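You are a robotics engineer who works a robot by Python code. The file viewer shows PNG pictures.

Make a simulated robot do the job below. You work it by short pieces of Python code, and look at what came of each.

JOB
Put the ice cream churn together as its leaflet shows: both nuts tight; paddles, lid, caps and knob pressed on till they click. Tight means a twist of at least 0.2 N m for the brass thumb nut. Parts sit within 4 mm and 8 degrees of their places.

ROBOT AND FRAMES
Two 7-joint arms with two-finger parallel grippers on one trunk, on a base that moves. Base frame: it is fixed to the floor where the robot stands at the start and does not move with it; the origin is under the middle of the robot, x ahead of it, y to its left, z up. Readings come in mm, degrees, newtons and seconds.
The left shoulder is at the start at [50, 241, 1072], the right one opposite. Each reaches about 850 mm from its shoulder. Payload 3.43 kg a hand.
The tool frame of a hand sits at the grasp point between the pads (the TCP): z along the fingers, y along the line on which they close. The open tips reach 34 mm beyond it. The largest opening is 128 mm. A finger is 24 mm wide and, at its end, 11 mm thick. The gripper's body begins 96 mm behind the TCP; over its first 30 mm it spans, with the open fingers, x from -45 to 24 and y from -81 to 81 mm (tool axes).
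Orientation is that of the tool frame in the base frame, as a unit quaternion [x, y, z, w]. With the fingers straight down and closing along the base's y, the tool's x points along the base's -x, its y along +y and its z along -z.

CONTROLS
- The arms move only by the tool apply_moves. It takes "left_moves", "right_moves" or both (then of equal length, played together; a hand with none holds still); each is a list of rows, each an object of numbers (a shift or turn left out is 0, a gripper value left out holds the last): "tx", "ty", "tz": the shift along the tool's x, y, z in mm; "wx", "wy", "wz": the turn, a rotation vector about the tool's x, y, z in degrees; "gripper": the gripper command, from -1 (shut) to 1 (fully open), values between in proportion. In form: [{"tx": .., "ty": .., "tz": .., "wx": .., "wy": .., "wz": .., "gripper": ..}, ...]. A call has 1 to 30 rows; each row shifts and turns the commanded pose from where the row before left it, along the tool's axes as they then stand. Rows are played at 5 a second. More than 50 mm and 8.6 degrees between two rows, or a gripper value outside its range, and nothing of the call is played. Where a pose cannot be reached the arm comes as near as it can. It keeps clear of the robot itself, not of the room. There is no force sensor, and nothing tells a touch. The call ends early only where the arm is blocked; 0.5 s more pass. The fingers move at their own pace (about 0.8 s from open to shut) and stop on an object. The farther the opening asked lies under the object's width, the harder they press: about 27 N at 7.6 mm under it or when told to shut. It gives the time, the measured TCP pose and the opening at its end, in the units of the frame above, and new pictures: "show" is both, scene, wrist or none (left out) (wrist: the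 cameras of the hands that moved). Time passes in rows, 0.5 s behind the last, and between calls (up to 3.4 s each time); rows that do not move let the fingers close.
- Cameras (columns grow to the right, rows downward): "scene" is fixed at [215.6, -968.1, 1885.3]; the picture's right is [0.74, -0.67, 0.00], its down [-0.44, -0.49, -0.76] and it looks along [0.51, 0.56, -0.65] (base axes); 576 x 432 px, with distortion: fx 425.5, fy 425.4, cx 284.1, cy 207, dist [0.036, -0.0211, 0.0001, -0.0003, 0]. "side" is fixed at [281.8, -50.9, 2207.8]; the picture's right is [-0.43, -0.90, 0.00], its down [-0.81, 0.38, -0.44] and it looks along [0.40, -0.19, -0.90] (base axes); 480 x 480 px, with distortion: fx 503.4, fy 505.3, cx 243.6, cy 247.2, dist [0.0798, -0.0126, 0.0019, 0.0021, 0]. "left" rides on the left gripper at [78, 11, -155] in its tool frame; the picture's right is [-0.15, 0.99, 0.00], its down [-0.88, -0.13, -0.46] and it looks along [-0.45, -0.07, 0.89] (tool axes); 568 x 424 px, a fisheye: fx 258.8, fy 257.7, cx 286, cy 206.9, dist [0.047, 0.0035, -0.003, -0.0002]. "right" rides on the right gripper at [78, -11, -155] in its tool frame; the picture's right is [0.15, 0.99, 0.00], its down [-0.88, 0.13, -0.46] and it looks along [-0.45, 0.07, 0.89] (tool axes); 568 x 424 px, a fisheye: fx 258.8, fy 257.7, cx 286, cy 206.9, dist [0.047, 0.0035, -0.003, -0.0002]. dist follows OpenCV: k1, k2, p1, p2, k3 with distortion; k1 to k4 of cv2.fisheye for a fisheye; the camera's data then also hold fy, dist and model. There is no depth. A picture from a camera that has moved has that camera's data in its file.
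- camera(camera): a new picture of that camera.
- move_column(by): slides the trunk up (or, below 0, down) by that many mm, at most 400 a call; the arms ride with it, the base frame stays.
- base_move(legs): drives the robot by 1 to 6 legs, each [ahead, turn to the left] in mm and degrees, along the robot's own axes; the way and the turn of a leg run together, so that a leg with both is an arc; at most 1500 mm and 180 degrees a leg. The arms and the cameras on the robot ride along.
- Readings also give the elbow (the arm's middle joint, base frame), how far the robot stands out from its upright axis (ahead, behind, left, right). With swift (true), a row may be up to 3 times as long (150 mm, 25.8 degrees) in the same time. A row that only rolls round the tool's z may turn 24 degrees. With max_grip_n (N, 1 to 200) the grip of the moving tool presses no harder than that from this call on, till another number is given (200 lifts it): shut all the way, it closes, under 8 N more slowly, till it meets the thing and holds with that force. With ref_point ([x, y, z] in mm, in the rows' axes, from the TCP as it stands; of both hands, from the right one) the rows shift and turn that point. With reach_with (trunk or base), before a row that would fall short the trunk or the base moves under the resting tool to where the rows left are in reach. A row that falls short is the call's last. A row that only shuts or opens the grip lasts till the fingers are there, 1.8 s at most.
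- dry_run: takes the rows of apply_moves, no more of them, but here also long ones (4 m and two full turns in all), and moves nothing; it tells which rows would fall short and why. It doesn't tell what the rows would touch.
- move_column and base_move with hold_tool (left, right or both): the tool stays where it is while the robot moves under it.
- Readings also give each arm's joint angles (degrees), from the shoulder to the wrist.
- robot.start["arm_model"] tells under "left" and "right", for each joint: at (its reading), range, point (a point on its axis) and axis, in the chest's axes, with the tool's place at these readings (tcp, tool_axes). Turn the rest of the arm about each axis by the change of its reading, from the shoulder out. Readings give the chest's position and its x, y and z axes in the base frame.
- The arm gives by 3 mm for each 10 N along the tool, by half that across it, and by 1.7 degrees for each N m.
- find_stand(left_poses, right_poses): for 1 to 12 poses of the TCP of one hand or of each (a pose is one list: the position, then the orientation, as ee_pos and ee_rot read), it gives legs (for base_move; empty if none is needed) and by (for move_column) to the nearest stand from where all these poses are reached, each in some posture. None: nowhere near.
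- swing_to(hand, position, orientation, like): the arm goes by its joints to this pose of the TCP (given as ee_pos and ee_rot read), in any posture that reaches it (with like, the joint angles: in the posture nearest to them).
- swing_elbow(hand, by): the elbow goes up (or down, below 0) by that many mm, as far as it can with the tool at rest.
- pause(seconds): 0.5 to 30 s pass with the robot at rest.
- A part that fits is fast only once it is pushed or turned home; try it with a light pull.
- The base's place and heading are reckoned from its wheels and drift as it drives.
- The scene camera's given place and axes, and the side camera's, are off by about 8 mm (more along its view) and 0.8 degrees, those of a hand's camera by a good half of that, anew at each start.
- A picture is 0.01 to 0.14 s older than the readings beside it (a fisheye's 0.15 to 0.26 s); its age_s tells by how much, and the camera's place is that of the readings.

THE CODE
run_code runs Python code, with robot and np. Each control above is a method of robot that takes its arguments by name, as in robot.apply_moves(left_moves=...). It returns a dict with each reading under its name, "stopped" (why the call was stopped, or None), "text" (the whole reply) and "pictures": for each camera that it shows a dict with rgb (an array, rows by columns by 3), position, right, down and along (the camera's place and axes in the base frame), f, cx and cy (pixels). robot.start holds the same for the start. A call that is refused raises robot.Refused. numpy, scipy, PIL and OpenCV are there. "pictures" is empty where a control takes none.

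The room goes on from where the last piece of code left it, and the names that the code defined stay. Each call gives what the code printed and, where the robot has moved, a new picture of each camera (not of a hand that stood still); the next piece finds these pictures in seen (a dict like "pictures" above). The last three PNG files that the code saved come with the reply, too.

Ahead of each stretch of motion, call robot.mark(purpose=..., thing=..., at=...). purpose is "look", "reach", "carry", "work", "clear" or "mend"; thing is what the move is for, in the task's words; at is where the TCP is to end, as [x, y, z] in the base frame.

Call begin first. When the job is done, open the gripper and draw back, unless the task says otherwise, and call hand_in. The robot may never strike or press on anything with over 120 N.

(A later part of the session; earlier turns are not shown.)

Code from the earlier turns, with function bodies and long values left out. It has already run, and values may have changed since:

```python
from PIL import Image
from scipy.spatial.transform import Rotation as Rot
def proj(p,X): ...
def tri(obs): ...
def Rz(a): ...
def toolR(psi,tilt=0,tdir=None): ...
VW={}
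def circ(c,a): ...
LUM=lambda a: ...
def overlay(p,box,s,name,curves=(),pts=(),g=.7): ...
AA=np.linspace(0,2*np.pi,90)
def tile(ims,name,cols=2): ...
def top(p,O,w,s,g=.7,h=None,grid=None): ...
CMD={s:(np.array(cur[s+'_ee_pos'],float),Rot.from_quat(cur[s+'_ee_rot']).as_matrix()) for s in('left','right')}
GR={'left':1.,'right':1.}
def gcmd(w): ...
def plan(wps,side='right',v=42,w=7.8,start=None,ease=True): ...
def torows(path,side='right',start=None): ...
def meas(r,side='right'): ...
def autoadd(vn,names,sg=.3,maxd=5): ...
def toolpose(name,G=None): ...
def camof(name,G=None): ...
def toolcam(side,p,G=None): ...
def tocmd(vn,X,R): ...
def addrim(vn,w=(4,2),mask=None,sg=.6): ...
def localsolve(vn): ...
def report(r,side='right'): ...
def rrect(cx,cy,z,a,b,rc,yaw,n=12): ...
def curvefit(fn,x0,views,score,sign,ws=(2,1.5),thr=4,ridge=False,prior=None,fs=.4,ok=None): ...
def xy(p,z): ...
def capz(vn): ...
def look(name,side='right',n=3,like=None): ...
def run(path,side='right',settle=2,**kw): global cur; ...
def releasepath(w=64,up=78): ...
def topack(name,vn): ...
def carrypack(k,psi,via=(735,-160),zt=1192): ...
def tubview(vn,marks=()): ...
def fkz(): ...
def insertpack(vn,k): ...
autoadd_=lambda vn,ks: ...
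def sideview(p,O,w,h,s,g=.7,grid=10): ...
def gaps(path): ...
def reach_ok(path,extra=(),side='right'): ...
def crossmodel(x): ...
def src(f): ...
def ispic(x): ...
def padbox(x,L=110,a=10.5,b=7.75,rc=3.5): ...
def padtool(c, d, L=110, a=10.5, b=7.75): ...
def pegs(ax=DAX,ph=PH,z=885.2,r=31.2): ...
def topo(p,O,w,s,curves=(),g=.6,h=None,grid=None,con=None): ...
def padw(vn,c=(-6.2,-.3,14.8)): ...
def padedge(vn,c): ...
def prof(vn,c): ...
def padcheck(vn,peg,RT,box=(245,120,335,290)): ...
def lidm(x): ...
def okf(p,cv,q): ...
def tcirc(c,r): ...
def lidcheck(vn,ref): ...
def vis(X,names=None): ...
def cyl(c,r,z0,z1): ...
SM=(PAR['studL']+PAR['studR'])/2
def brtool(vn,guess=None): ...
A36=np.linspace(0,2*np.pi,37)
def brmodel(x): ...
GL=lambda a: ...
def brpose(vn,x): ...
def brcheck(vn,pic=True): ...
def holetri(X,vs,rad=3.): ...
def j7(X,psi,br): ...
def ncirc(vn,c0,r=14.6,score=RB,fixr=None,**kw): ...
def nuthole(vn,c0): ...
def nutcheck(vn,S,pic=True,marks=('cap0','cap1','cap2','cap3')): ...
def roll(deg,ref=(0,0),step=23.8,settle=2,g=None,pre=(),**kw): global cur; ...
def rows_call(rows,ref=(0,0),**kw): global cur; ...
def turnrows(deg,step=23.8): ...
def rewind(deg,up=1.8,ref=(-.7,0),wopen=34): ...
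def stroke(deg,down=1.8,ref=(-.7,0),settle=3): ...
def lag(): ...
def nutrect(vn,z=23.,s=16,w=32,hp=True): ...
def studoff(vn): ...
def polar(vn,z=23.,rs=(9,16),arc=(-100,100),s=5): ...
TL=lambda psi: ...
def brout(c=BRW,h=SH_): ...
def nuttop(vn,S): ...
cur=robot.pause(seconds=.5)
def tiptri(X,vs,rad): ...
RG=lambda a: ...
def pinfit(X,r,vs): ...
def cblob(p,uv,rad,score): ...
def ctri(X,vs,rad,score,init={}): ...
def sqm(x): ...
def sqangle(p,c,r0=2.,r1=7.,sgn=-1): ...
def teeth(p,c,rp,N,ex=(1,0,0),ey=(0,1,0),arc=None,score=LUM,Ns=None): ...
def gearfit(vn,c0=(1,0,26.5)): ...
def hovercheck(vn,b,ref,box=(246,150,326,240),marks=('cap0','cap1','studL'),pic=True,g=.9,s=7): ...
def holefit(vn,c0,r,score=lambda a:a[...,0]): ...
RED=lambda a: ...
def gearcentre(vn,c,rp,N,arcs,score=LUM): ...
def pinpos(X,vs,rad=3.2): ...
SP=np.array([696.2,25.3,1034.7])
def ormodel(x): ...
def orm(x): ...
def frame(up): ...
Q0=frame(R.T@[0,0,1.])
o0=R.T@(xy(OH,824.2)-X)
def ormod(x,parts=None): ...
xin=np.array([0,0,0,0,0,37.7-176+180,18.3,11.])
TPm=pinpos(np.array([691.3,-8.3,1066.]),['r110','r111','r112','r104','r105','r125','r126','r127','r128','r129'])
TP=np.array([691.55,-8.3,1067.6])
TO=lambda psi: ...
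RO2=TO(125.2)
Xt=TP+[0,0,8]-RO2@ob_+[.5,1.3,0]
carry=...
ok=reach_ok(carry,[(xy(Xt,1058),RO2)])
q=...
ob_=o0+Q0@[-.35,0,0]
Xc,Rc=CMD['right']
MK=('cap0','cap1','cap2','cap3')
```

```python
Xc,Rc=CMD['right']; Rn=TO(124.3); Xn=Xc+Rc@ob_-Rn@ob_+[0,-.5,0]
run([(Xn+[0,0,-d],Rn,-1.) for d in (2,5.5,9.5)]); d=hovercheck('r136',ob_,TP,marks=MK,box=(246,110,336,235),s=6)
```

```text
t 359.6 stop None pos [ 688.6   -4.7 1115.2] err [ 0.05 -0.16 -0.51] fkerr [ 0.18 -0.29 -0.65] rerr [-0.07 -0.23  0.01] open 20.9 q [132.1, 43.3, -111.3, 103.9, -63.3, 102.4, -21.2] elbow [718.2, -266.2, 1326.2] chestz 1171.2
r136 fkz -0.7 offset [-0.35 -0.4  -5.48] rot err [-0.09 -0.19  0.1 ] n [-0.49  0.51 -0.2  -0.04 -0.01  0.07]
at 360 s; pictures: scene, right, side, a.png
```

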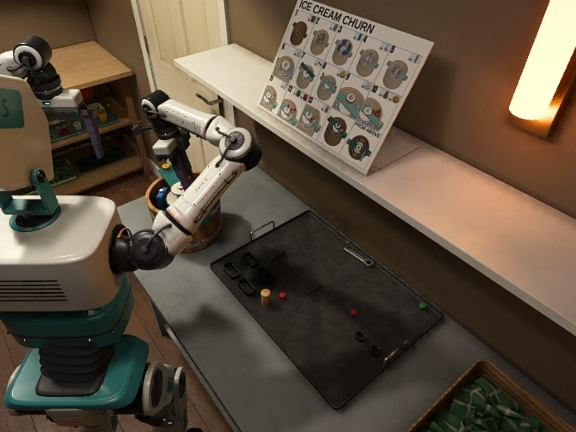

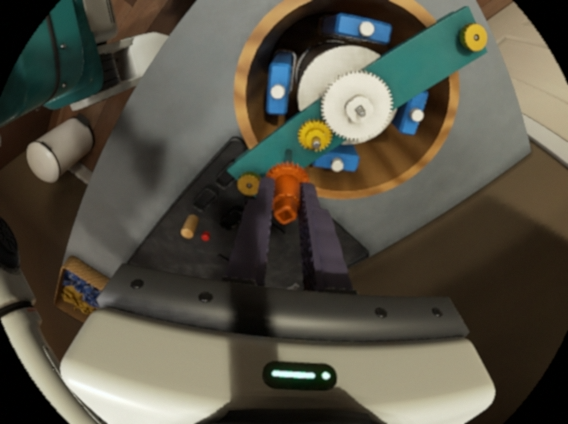

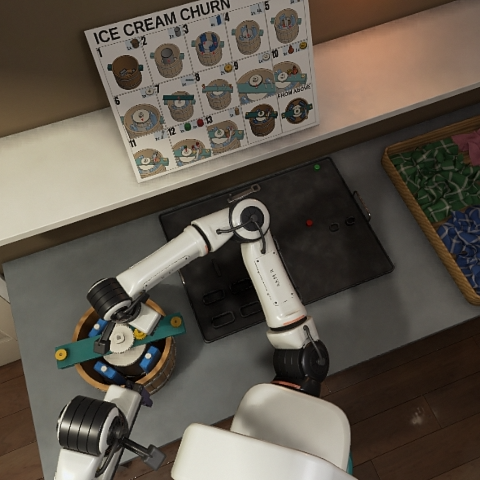

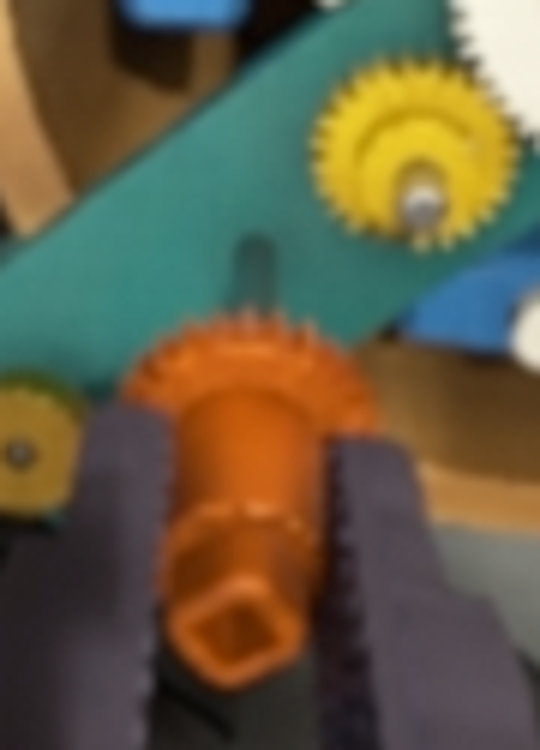

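```python
Xc,Rc=CMD['right']
run([(Xc+[.2,.2,-d],Rc,-1.) for d in (7,18,30,40,46,50.5)]); d=hovercheck('r137',ob_,TP,marks=MK,box=(256,130,346,235),s=7); print(d[2]+TP[2])
```

```text
t 361.3 stop None pos [ 688.    -5.9 1064.4] err [-0.75 -1.56 -0.81] fkerr [-0.16 -0.77 -1.58] rerr [-0.02 -0.11  0.16] open 20.9 q [127.2, 45.0, -113.1, 108.8, -68.1, 96.9, -18.6] elbow [729.9, -264.6, 1306.4] chestz 1171.2
r137 fkz -1.6 offset [ -0.19  -0.43 -56.36] rot err [-0.05 -0.17  0.18] n [-0.09  0.88  0.08 -0.07 -0.07  0.04]
1011.237447825426
at 361 s; pictures: scene, right, side, a.png
```

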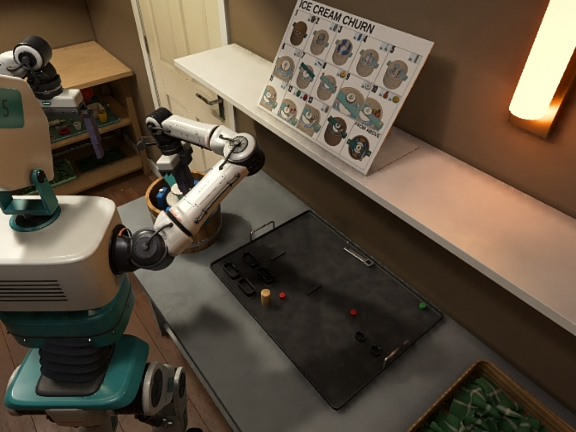

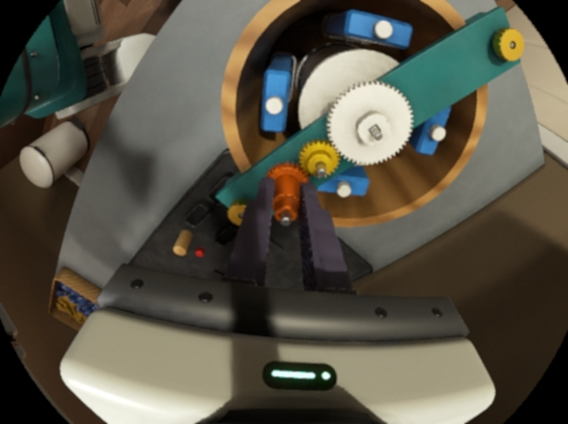

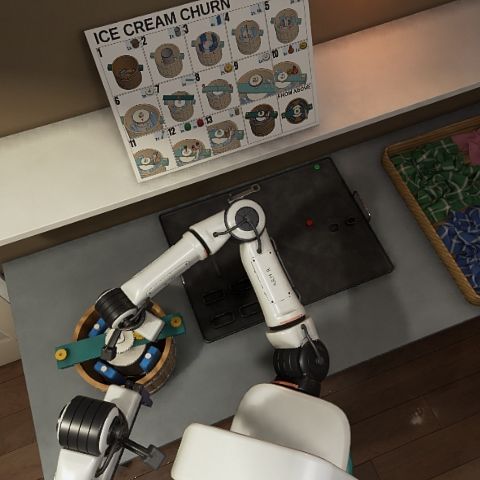

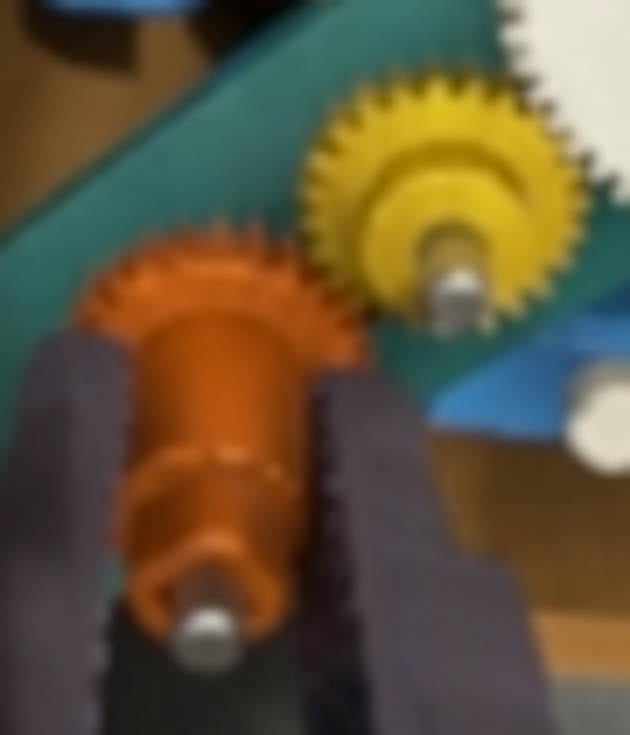

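```python
Xc,Rc=CMD['right']
run([(Xc+[0,0,-d],Rc,-1.) for d in (3.5,6.5)]); d=hovercheck('r138',ob_,TP,marks=MK,box=(256,130,346,235),s=6); print(d[2]+TP[2])
CR=np.array([1048,-415,832.]); L_=[t for t in vis(CR) if t[1] not in('r3','r4','r5','r6','r7','r8','r10','r11','r14','r15','r17','r18','r21','r22','r23','r24')]; print([(vn,round(d)) for d,vn,u in L_[:14]])
tile([top(camof(v),CR,150,7,h=50,grid=10,g=.6) for v in ('r133','r131','r102','r101')],'b.png',1)
```

```text
t 362.2 stop None pos [ 688.9   -4.1 1059.2] err [0.15 0.24 0.49] fkerr [ 0.14 -0.79 -0.05] rerr [-0.02 -0.11  0.16] open 20.9 q [126.7, 45.1, -113.3, 109.2, -68.7, 96.4, -18.3] elbow [725.4, -261.0, 1304.5] chestz 1171.2
r138 fkz -0.0 offset [ -0.15  -0.33 -61.54] rot err [ 0.02 -0.22  0.23] n [-0.54  0.12 -0.11 -0.05 -0.1   0.01]
1006.0629703219779
[('r102', 240), ('r103', 240), ('r73', 249), ('r74', 250), ('r132', 251), ('r133', 252), ('r101', 253), ('r72', 263), ('r75', 270), ('r131', 283), ('r36', 344), ('r62', 350), ('r61', 350), ('r81', 357)]
at 362 s; pictures: scene, right, side, a.png, b.png
```

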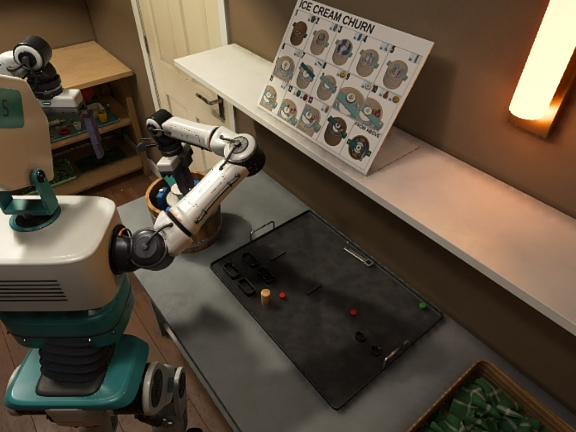

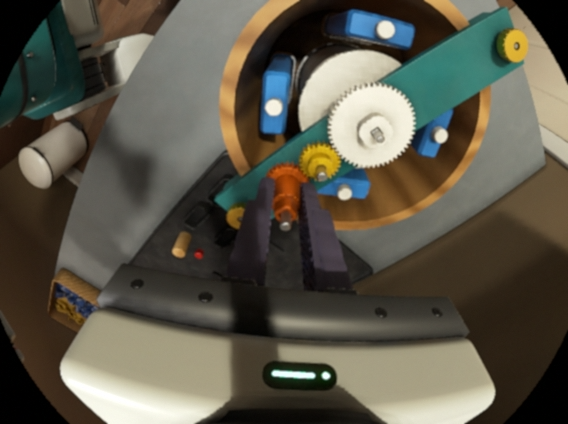

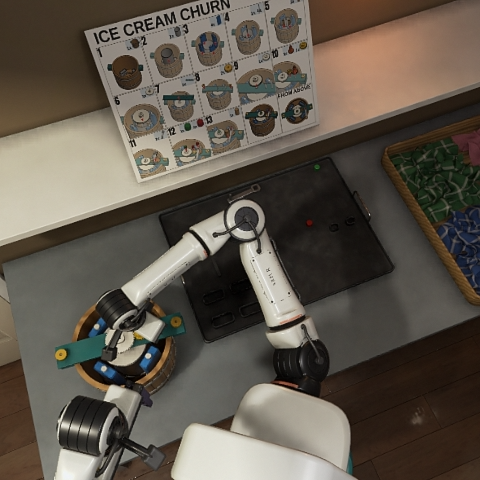

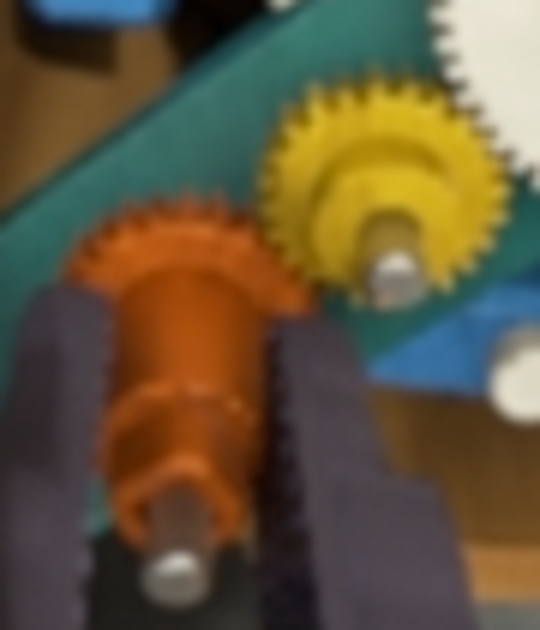

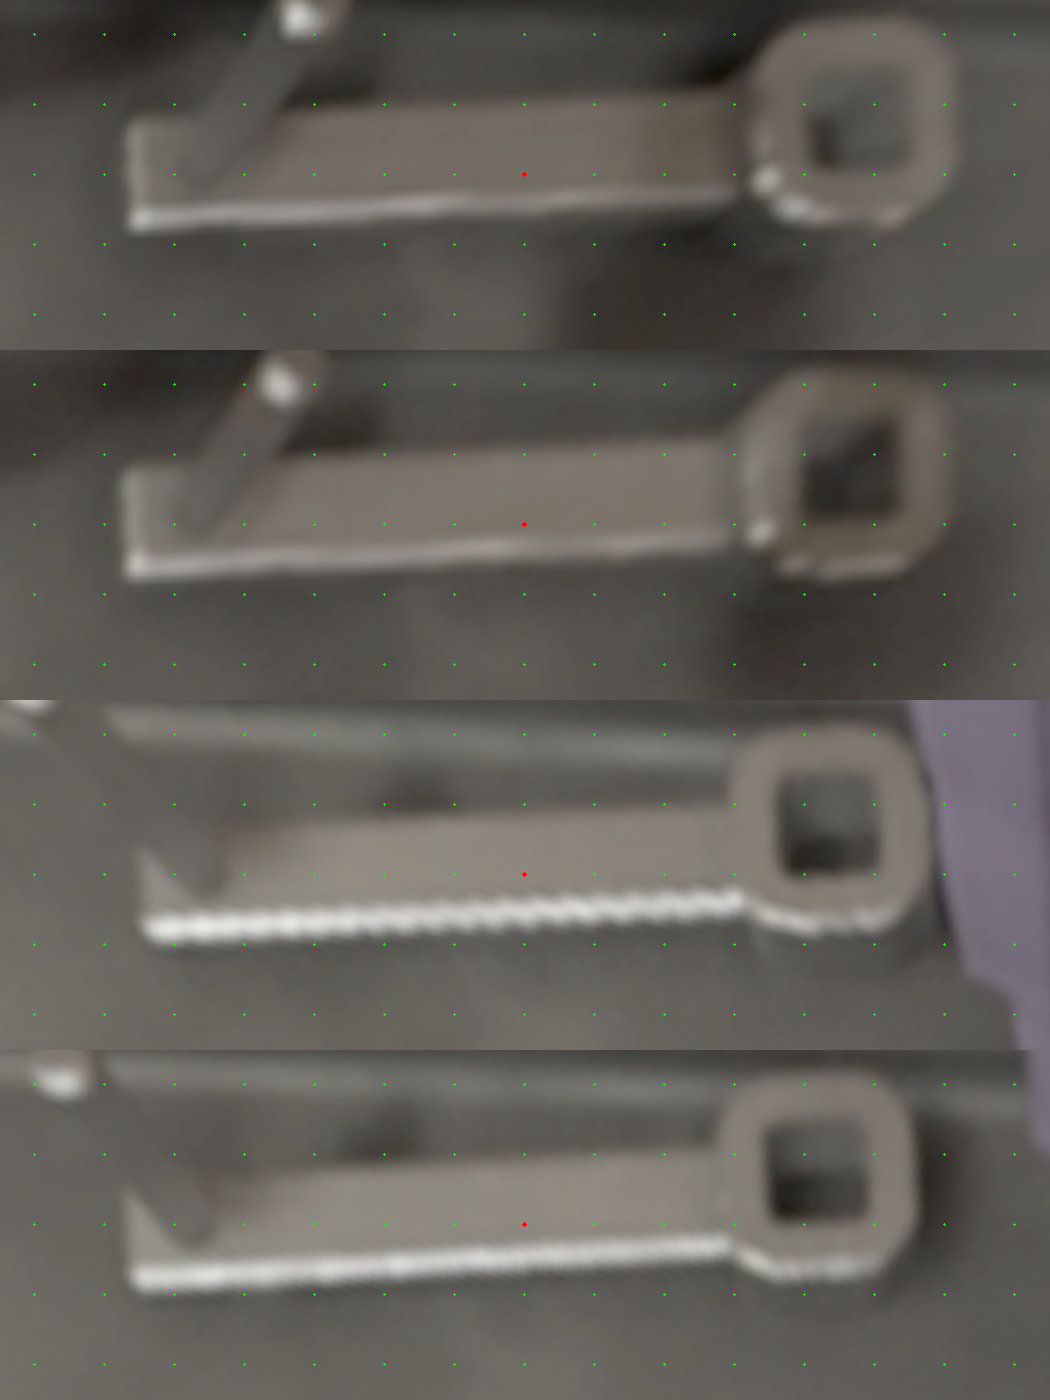

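```python
def crk(x,Q=np.eye(3),o=np.zeros(3)):
    # x: hub x,y, hub top z, heading, arm top z, hole half, hub half, arm half, pin distance, pin top z
    H=Rz(x[3]); c=np.array([x[0],x[1],0]); u=np.linspace(18,70,20)
    cs=[rrect(0,0,x[2],x[5],x[5],.5,0,n=10),rrect(0,0,x[2],x[6],x[6],7,0,n=14),np.c_[u,np.full(20,-x[7]),np.full(20,x[4])],np.c_[u,np.full(20,x[7]),np.full(20,x[4])],circ([x[8],0,x[9],3.5],A36),circ([x[8],0,x[4],3.5],A36)]
    return [(k@H.T+c)@Q.T+o for k in cs]
xk=np.array([1052,-459.5,837,92.7,831,7.2,13.5,7.2,91,862.])
def pick(vn,O,s,h,w,pts):  # points read off a top() picture
    return [proj(camof(vn),np.array([O[0]-(y-(h*s-1)/2)/s,O[1]-(x-(w*s-1)/2)/s,O[2]])) for x,y in pts]
obsH=[(camof(v),pick(v,CR,7,50,150,[pt])[0]) for v,pt in (('r133',(860,118)),('r131',(852,468-350)),('r102',(829,823-700)),('r101',(817,1172-1050)))]
H_=tri(obsH); H_=H_[0] if isinstance(H_,tuple) else H_; print(H_)
obsE=[(camof(v),pick(v,CR,7,50,150,[pt])[0]) for v,pt in (('r133',(138,218)),('r131',(135,567-350)),('r102',(152,928-700)),('r101',(139,1277-1050)))]
E_=tri(obsE); E_=E_[0] if isinstance(E_,tuple) else E_; print(E_)
PT,e=ctri(np.array([1047.,-368.5,861]),['r133','r131','r102','r101','r73','r72'],3.,LUM,{'r133':(178,193),'r131':(189,179),'r102':(473,219),'r101':(471,169),'r73':(412,218),'r72':(405,205)}); print(PT,e)
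xk[:3]=H_; xk[4]=E_[2]+.5; xk[8]=np.linalg.norm((PT-H_)[:2]); xk[9]=PT[2]; print(xk,np.degrees(np.arctan2(*(PT-H_)[1::-1])))
ims=[]
for vn in ['r133','r102','r73','r131']:
    p=camof(vn); u=proj(p,CR+[0,3,8]); k=68*p['f']/np.linalg.norm(CR-p['position']); ims.append(overlay(p,(u[0]-k,u[1]-k*.62,u[0]+k,u[1]+k*.62),350/k,None,crk(xk),g=.6))
tile(ims,'a.png',2)
XL,RLh=meas(cur,'left'); print(XL,RLh)
```

```text
[1052.86 -458.24  836.19]
[1042.01 -359.88  830.65]
[1047.98 -366.97  861.54] [array([ 0.7, -0.4]), array([-0.4, -0.6]), array([0.9, 0.9]), array([-0.4,  1.7]), array([-0.7, -0.3]), array([-0.6, -0.4])]
[1052.86 -458.24  836.19   92.7   831.15    7.2    13.5     7.2    91.4   861.54] 93.05985225657582
[ 434.2   89.7 1288.5] [[-0.67 -0.75  0.  ]
 [-0.75  0.67 -0.  ]
 [-0.   -0.   -1.  ]]
at 362 s; pictures: a.png
```

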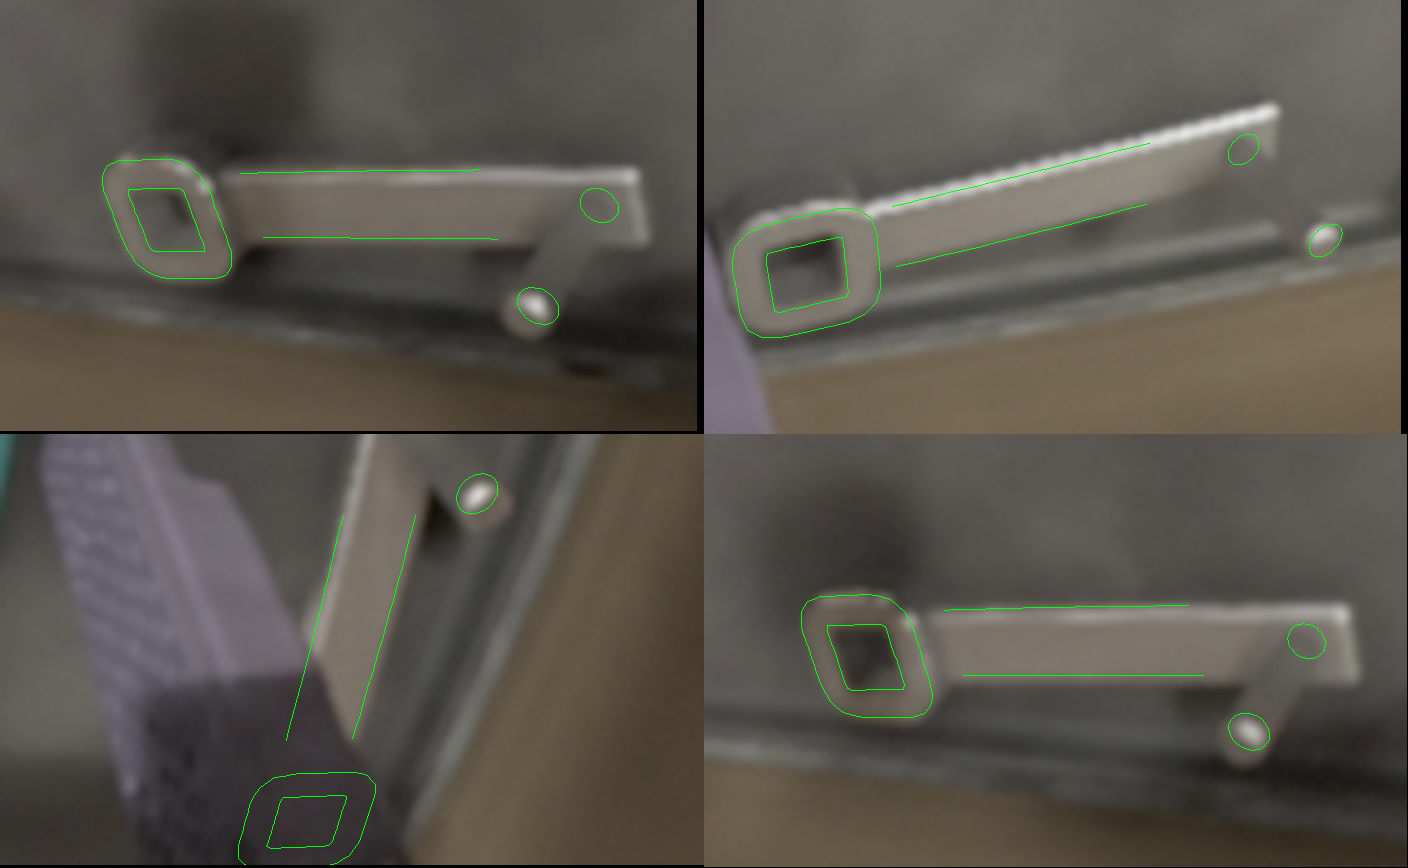

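```python
PT=np.array([1048.5,-367.0,863.]); RK=toolR(175,11,-5); Xg=xy(PT,849)-RK[:,2]*22
Xc,Rc=CMD['right']; Xo=Xc+[0,0,1.5]; g0=GR['right']; GR['right']=gcmd(29)
path=plan([(Xo+[-2,3,28],Rc,29),(Xo+[2,2,54],Rc,28),((735,-40,1112),TO(130),26),((790,-130,1030),TO(142),24),((885,-280,950),TO(158),24),(Xg-RK[:,2]*55+[-30,14,0],TO(171),24),(Xg-RK[:,2]*31,RK,24)],start=(Xo,Rc))
GR['right']=g0
gaps(path); print([np.round(x) for x,R_,g in path[:6]])
print(CMD['left'])
XL0,RL0=CMD['left']; n=len(path)+2; f=np.interp(np.arange(1,n+1),[0,1,6,7,n],[0,.1,.93,1,1]); lpath=[(XL0+np.array([-62,66,10.])*a,RL0,1.) for a in f]
rp=list(path)+[path[-1]]*2
t=robot.dry_run(right_moves=torows(rp+[(Xg,RK,0)]),left_moves=torows(lpath+[lpath[-1]],'left'))['text']; print(t)
if 'every' in t:
    robot.mark(purpose='clear',thing='orange gear',at=[float(v) for v in Xo+[2,2,54]])
    run([(Xo,Rc,gcmd(29))],settle=1); look('r139'); addrim('r139',(4,2)); autoadd('r139',list(MK),maxd=3); localsolve('r139')
    robot.mark(purpose='reach',thing='crank',at=[float(v) for v in Xg])
    cur=robot.apply_moves(right_moves=torows(rp),left_moves=torows(lpath,'left')); assert not cur['stopped'],cur['text']
    CMD['right']=(rp[-1][0].copy(),rp[-1][1].copy()); GR['right']=rp[-1][2]; CMD['left']=(lpath[-1][0],RL0); report(cur); print(cur['left_ee_pos'])
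    p=look('r140'); X,R=toolpose('r140'); print(R.T@(Xg-X),Rot.from_matrix(R@RK.T).as_rotvec(degrees=True))
    xk[3]=92.8; xk[8]=91.4; xk[9]=863; overlay(p,(170,140,320,225),8,'a.png',crk(xk),g=.6)
```

```text
rows 16 shelf/wall gaps: hand 26 wrist 45
[array([ 687.,   -1., 1085.]), array([ 700.,   -9., 1114.]), array([ 732.,  -36., 1112.]), array([ 754.,  -67., 1097.]), array([ 769.,  -93., 1067.]), array([ 784., -120., 1038.])]
(array([ 433.1,   88.3, 1288.8]), array([[-0.67, -0.75,  0.  ],
       [-0.75,  0.67,  0.  ],
       [-0.  , -0.  , -1.  ]]))
every row is in reach
t 363.0 stop None pos [ 686.2   -4.6 1059.9] err [-2.55 -0.26 -0.31] fkerr [-1.18 -0.32 -1.79] rerr [-0.37  0.2   0.11] open 29.0 q [126.5, 44.9, -113.2, 108.9, -68.3, 96.5, -18.4] elbow [727.9, -260.0, 1305.4] chestz 1171.1
t 366.8 stop None pos [1038.4 -367.2  899.6] err [-0.03 -1.08 -1.43] fkerr [ 0.84 -0.78 -2.85] rerr [-0.3   0.33 -0.1 ] open 23.9 q [114.4, 84.4, -128.0, 55.7, -84.8, 70.3, -155.9] elbow [706.4, -432.9, 1178.3] chestz 1171.3
[371.4, 154.9, 1296.9]
[-0.03  0.94 28.9 ] [-0.21  0.34 -0.06]
at 367 s; pictures: scene, right, left, side, a.png
```

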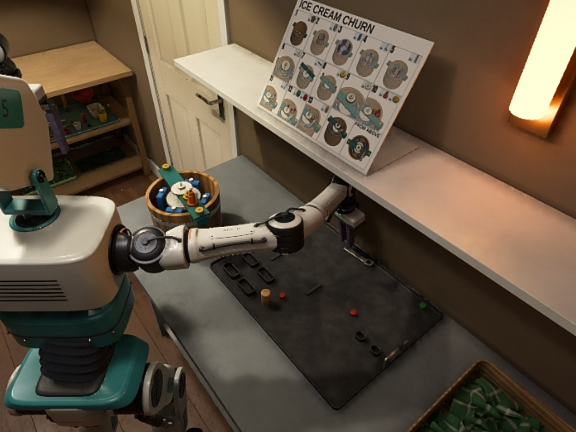

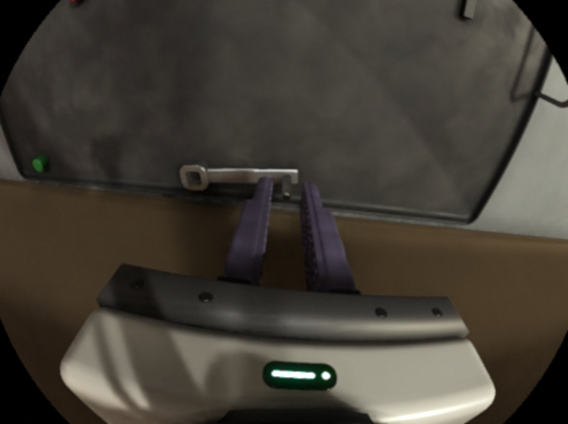

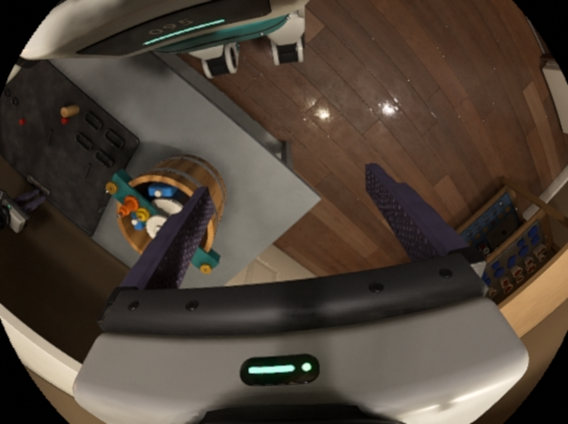

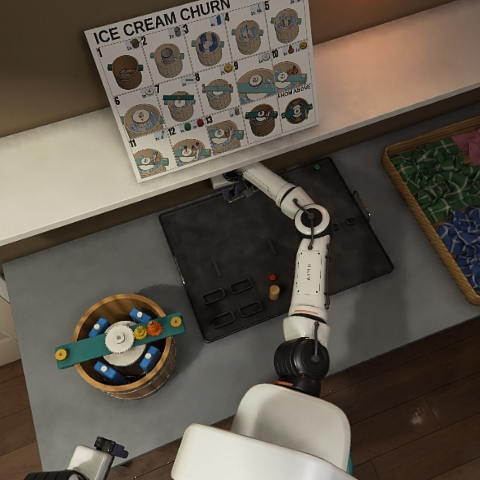

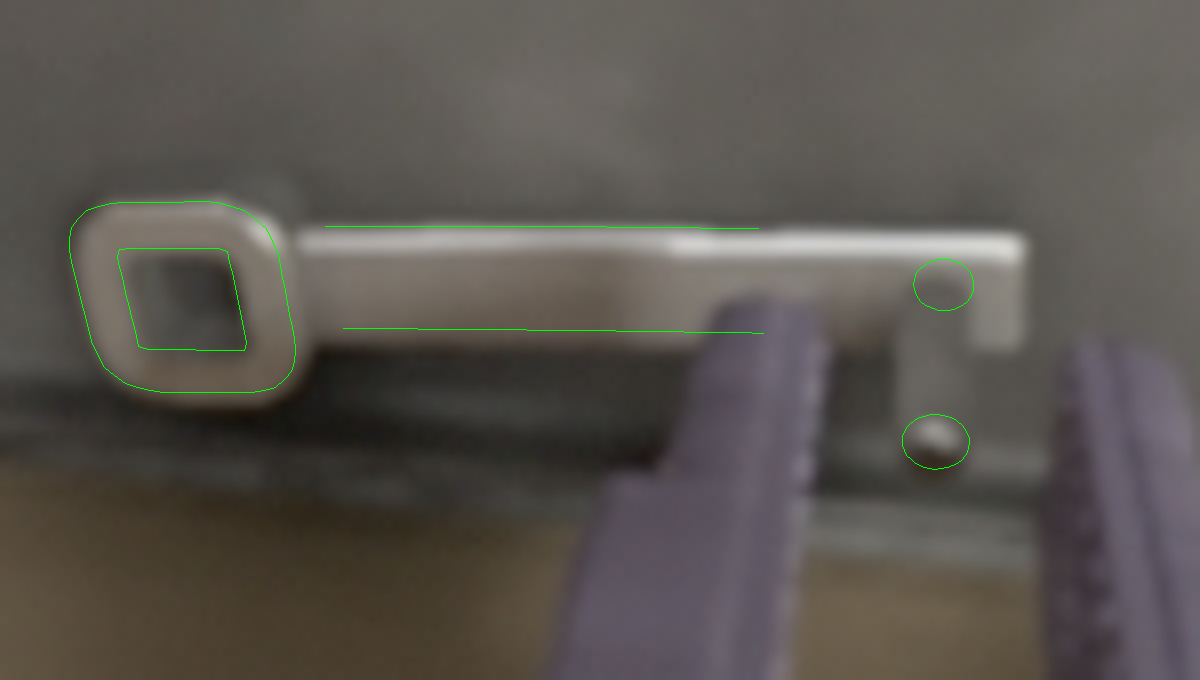

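```python
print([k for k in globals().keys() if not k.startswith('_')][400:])
p=camof('r140')
X,R=toolpose('r140')
print(X,R, CMD['right'][0], fkz())
overlay(p,(150,60,420,330),3.5,'a.png',curves=crk(xk),pts=[X+R@np.array([0,0,22.])],g=0.8)
overlay(p,(0,0,568,424),1.8,'b.png',curves=[],g=0.8)
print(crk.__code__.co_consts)
```

```text
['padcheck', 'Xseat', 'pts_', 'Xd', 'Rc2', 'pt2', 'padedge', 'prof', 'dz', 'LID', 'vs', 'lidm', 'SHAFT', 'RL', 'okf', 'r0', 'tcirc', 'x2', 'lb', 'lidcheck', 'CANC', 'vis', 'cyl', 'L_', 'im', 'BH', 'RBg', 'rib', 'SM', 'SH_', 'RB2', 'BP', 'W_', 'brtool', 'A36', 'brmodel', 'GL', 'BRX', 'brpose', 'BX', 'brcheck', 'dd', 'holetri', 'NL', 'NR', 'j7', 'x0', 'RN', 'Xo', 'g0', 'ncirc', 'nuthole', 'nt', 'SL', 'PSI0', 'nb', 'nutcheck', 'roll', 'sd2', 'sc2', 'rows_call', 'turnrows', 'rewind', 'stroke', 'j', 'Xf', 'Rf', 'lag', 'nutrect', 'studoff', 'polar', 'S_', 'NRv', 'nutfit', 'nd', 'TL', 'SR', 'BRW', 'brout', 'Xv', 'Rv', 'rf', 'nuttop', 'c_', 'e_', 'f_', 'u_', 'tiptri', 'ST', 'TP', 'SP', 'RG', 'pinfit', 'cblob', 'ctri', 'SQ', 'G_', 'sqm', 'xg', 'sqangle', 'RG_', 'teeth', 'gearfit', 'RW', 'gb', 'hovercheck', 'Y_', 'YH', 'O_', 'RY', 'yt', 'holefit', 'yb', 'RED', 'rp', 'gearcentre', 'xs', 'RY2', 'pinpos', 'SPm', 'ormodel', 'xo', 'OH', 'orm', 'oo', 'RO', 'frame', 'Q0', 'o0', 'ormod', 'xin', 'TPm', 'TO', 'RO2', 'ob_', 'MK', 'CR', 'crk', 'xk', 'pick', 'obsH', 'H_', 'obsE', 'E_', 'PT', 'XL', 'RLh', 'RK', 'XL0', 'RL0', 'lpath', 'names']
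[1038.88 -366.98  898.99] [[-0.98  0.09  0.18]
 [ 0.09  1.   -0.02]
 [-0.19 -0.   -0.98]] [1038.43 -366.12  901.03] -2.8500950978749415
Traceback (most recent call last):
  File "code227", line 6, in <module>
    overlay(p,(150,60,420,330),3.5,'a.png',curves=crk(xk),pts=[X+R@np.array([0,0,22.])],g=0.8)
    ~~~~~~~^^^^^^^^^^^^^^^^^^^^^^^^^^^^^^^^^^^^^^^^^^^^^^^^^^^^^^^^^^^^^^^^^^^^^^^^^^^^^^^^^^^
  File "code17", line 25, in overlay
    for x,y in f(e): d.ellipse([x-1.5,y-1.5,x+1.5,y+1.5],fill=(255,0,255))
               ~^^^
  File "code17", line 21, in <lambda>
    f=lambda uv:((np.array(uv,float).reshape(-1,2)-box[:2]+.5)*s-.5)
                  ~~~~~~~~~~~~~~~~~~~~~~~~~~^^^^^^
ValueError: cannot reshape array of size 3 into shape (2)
at 367 s; pictures: none, as the robot has not moved
```

```python
overlay(p,(150,60,420,330),3.5,'a.png',curves=crk(xk)+[np.array([X+R@np.array([0,0,z]) for z in np.linspace(20,60,9)])],g=0.8)
overlay(p,(0,0,568,424),1.8,'b.png',curves=[],g=0.8)
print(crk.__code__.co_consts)
```

```text
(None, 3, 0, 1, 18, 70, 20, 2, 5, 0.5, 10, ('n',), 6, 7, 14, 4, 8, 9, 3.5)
at 367 s; pictures: a.png, b.png
```

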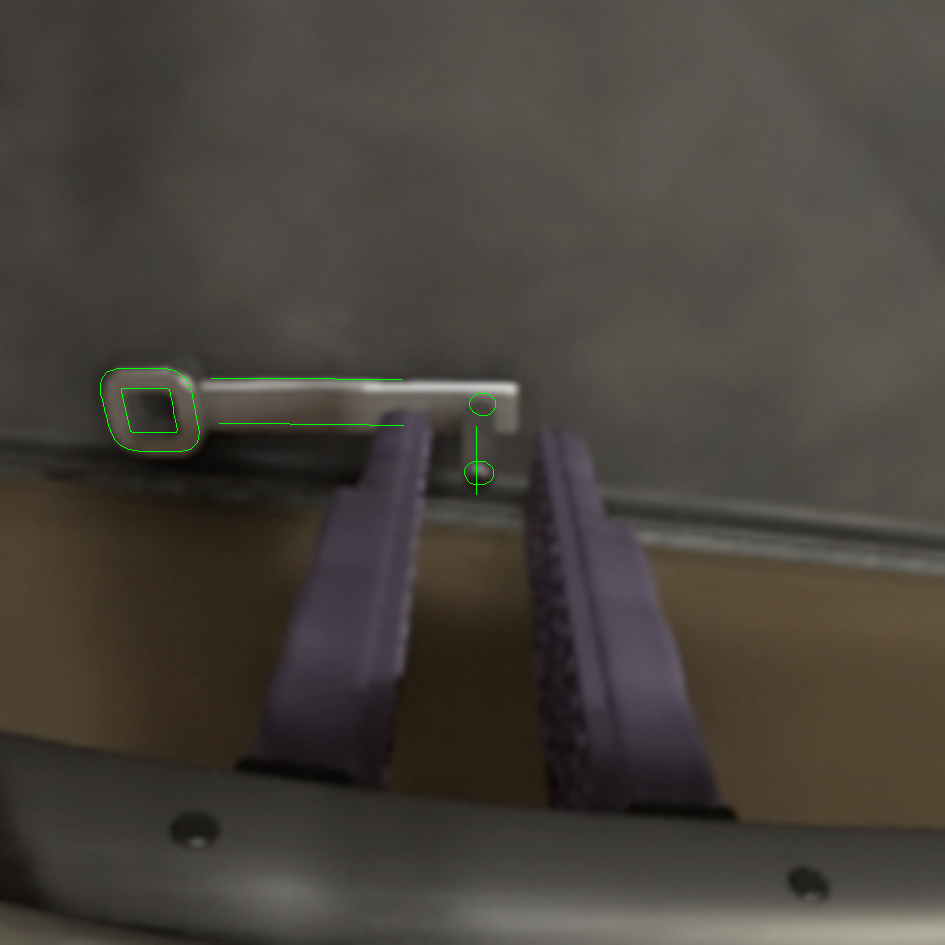

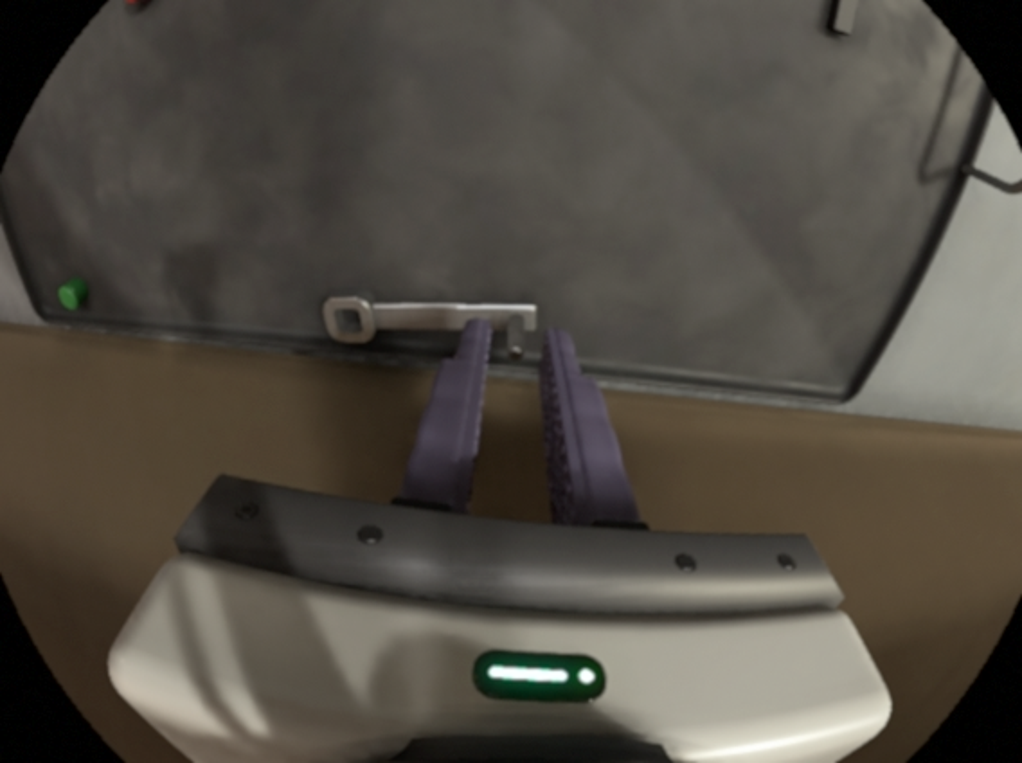

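```python
Xt_=Xg+np.array([0.7,0,0.8])
Xc,Rc=tocmd('r140',Xt_,RK)
print(Xc,CMD['right'][0], Rot.from_matrix(Rc@CMD['right'][1].T).as_rotvec(degrees=True))
path=plan([(Xc,Rc,22)],v=14)
print(len(path)); gaps(path); print(reach_ok(path))
```

```text
[1044.56 -365.77  873.43] [1038.43 -366.12  901.03] [ 0.21 -0.34  0.06]
3
rows 3 shelf/wall gaps: hand 21 wrist 43
every row is in reach
True
at 367 s; pictures: scene, side
```

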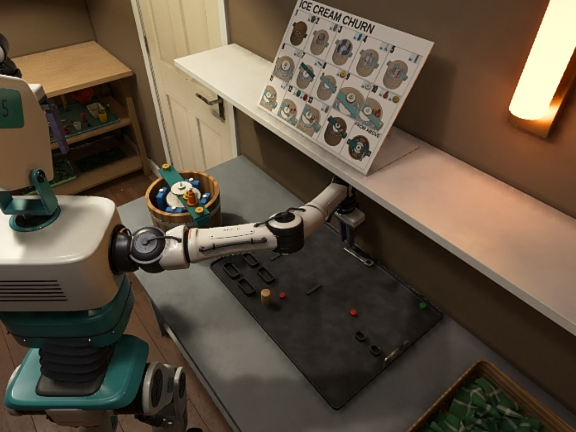

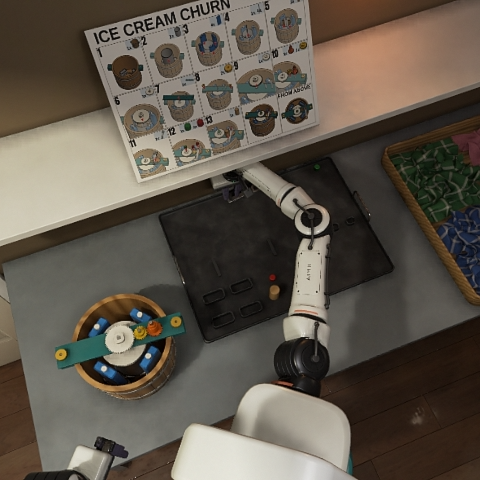

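```python
robot.mark(purpose='reach',thing='crank',at=[float(v) for v in Xc])
run(path)
look('r141')
p=camof('r141'); X,R=toolpose('r141'); print(X,Xg,fkz())
overlay(p,(150,100,400,330),4,'a.png',curves=crk(xk)+[np.array([X+R@np.array([0,0,z]) for z in np.linspace(0,34,9)])],g=0.8)
```

```text
t 368.2 stop None pos [1042.8 -367.6  872.3] err [-1.76 -1.83 -1.13] fkerr [-0.7  -0.82 -2.11] rerr [0.02 0.07 0.01] open 23.0 q [108.3, 82.2, -129.4, 52.8, -78.9, 64.5, -157.6] elbow [710.4, -424.6, 1178.1] chestz 1171.3
[1043.63 -366.65  872.3 ] [1044.32 -366.63  870.6 ] -2.108222938608151
at 368 s; pictures: scene, right, side, a.png
```

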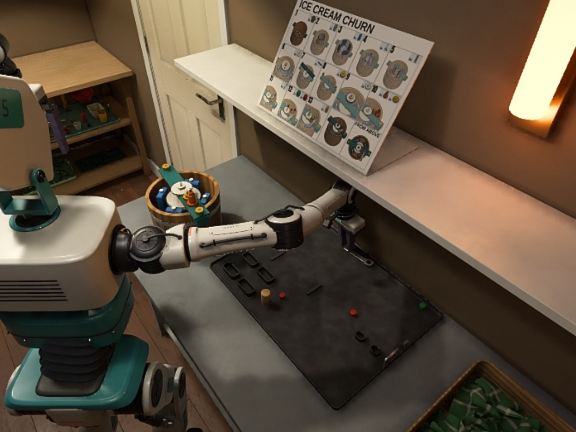

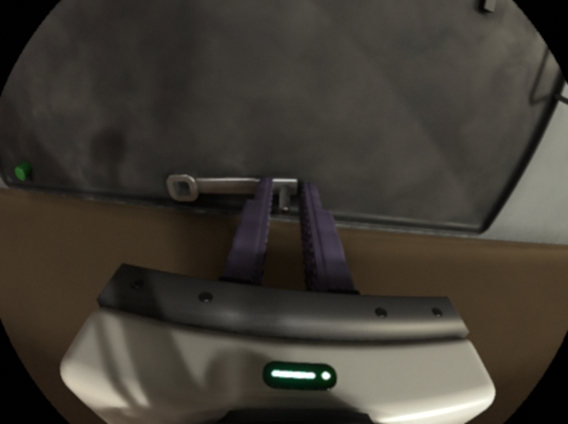

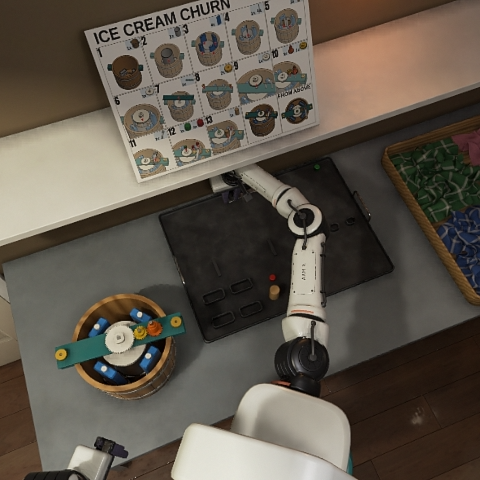

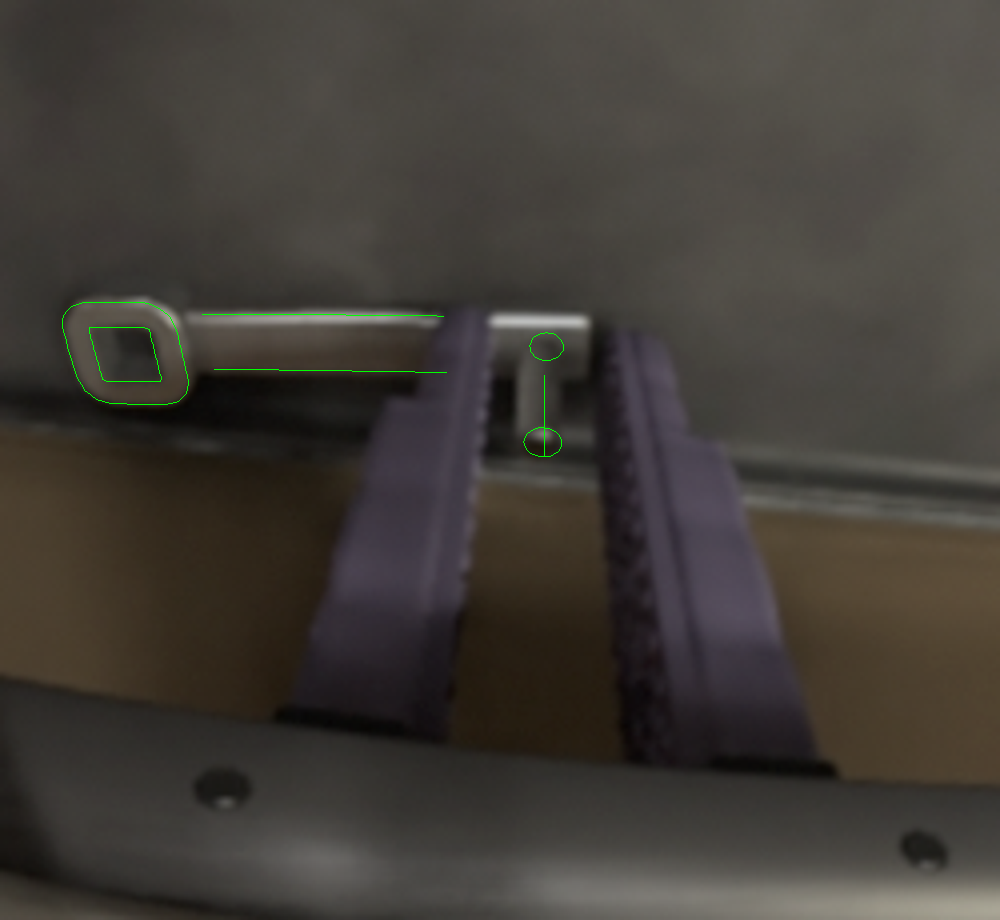

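```python
r=robot.apply_moves(right_moves=[{'gripper':-1}]); GR['right']=-1; report(r)
look('r142')
p=camof('r142'); X,R=toolpose('r142'); print(X,Xg,fkz())
overlay(p,(150,100,400,330),4,'a.png',curves=crk(xk),g=0.8)
```

```text
t 369.0 stop None pos [1042.8 -367.6  872.5] err [-1.76 -1.83 -0.93] fkerr [-0.24 -0.78 -1.52] rerr [0.02 0.07 0.01] open 6.4 q [108.4, 82.2, -129.4, 52.8, -79.0, 64.5, -157.6] elbow [710.4, -424.6, 1178.1] chestz 1171.3
[1043.61 -366.65  872.36] [1044.32 -366.63  870.6 ] -2.108222938608151
at 369 s; pictures: scene, right, side, a.png
```

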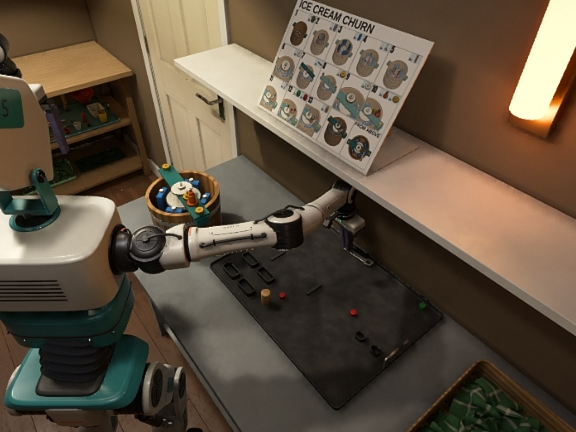

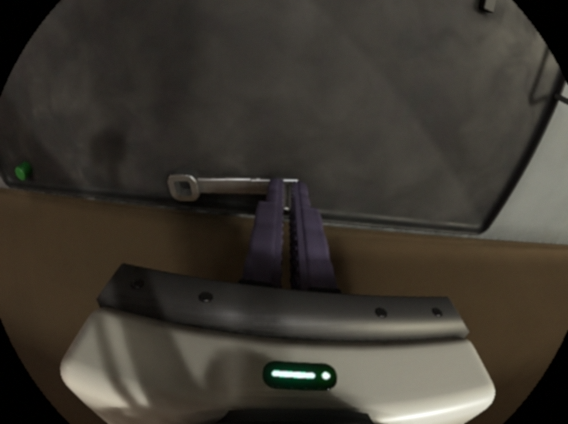

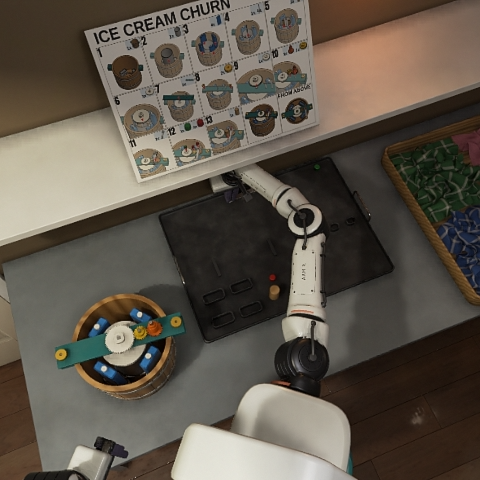

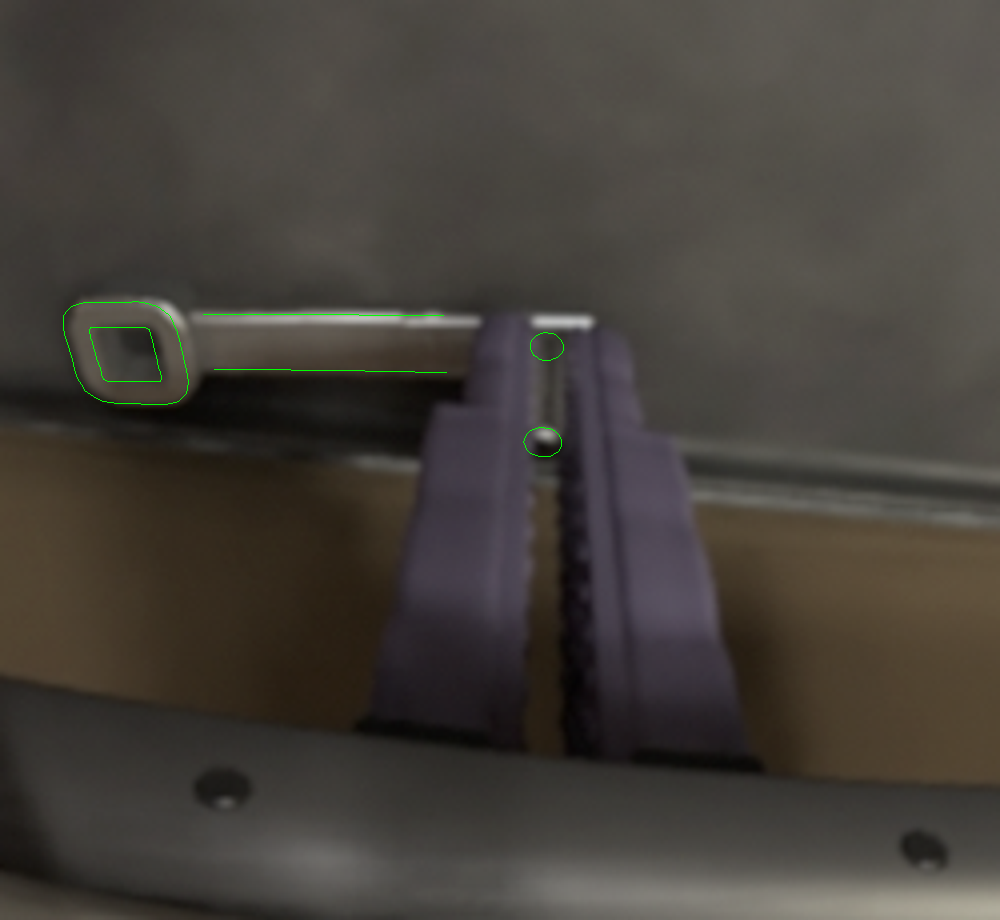

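```python
cs=crk(xk); print(len(cs),[c.shape for c in cs])
X142,R142=toolpose('r142')
def cf(y):
    x=xk.copy(); x[0],x[1],x[3]=y
    return crk(x)[:4]
for i,c in enumerate(cs): print(i,c.mean(0), np.ptp(c,axis=0))
print(curvefit.__doc__)
```

```text
6 [(41, 3), (57, 3), (20, 3), (20, 3), (37, 3), (37, 3)]
0 [1052.69 -458.07  836.19] [14.97 14.97  0.  ]
1 [1052.74 -458.01  836.19] [27.5 27.5  0. ]
2 [1057.9  -413.94  831.15] [ 2.54 51.94  0.  ]
3 [1043.52 -414.64  831.15] [ 2.54 51.94  0.  ]
4 [1048.39 -366.85  863.  ] [6.99 6.99 0.  ]
5 [1048.39 -366.85  831.15] [6.99 6.99 0.  ]
fn(x)-> list of closed/open polylines; fits x so that their projections lie on image edges (sign: gradient toward the right-hand normal in 3D-ccw sense)
at 369 s; pictures: none, as the robot has not moved
```

```python
xk2=xk.copy(); xk2[1]+=1.3; xk2[0]-=0.06
p=camof('r142')
overlay(p,(155,160,235,215),12,'a.png',curves=crk(xk2),g=0.7)
overlay(p,(155,160,235,215),12,'b.png',curves=[],g=0.7)
```

```text
at 369 s; pictures: a.png, b.png
```

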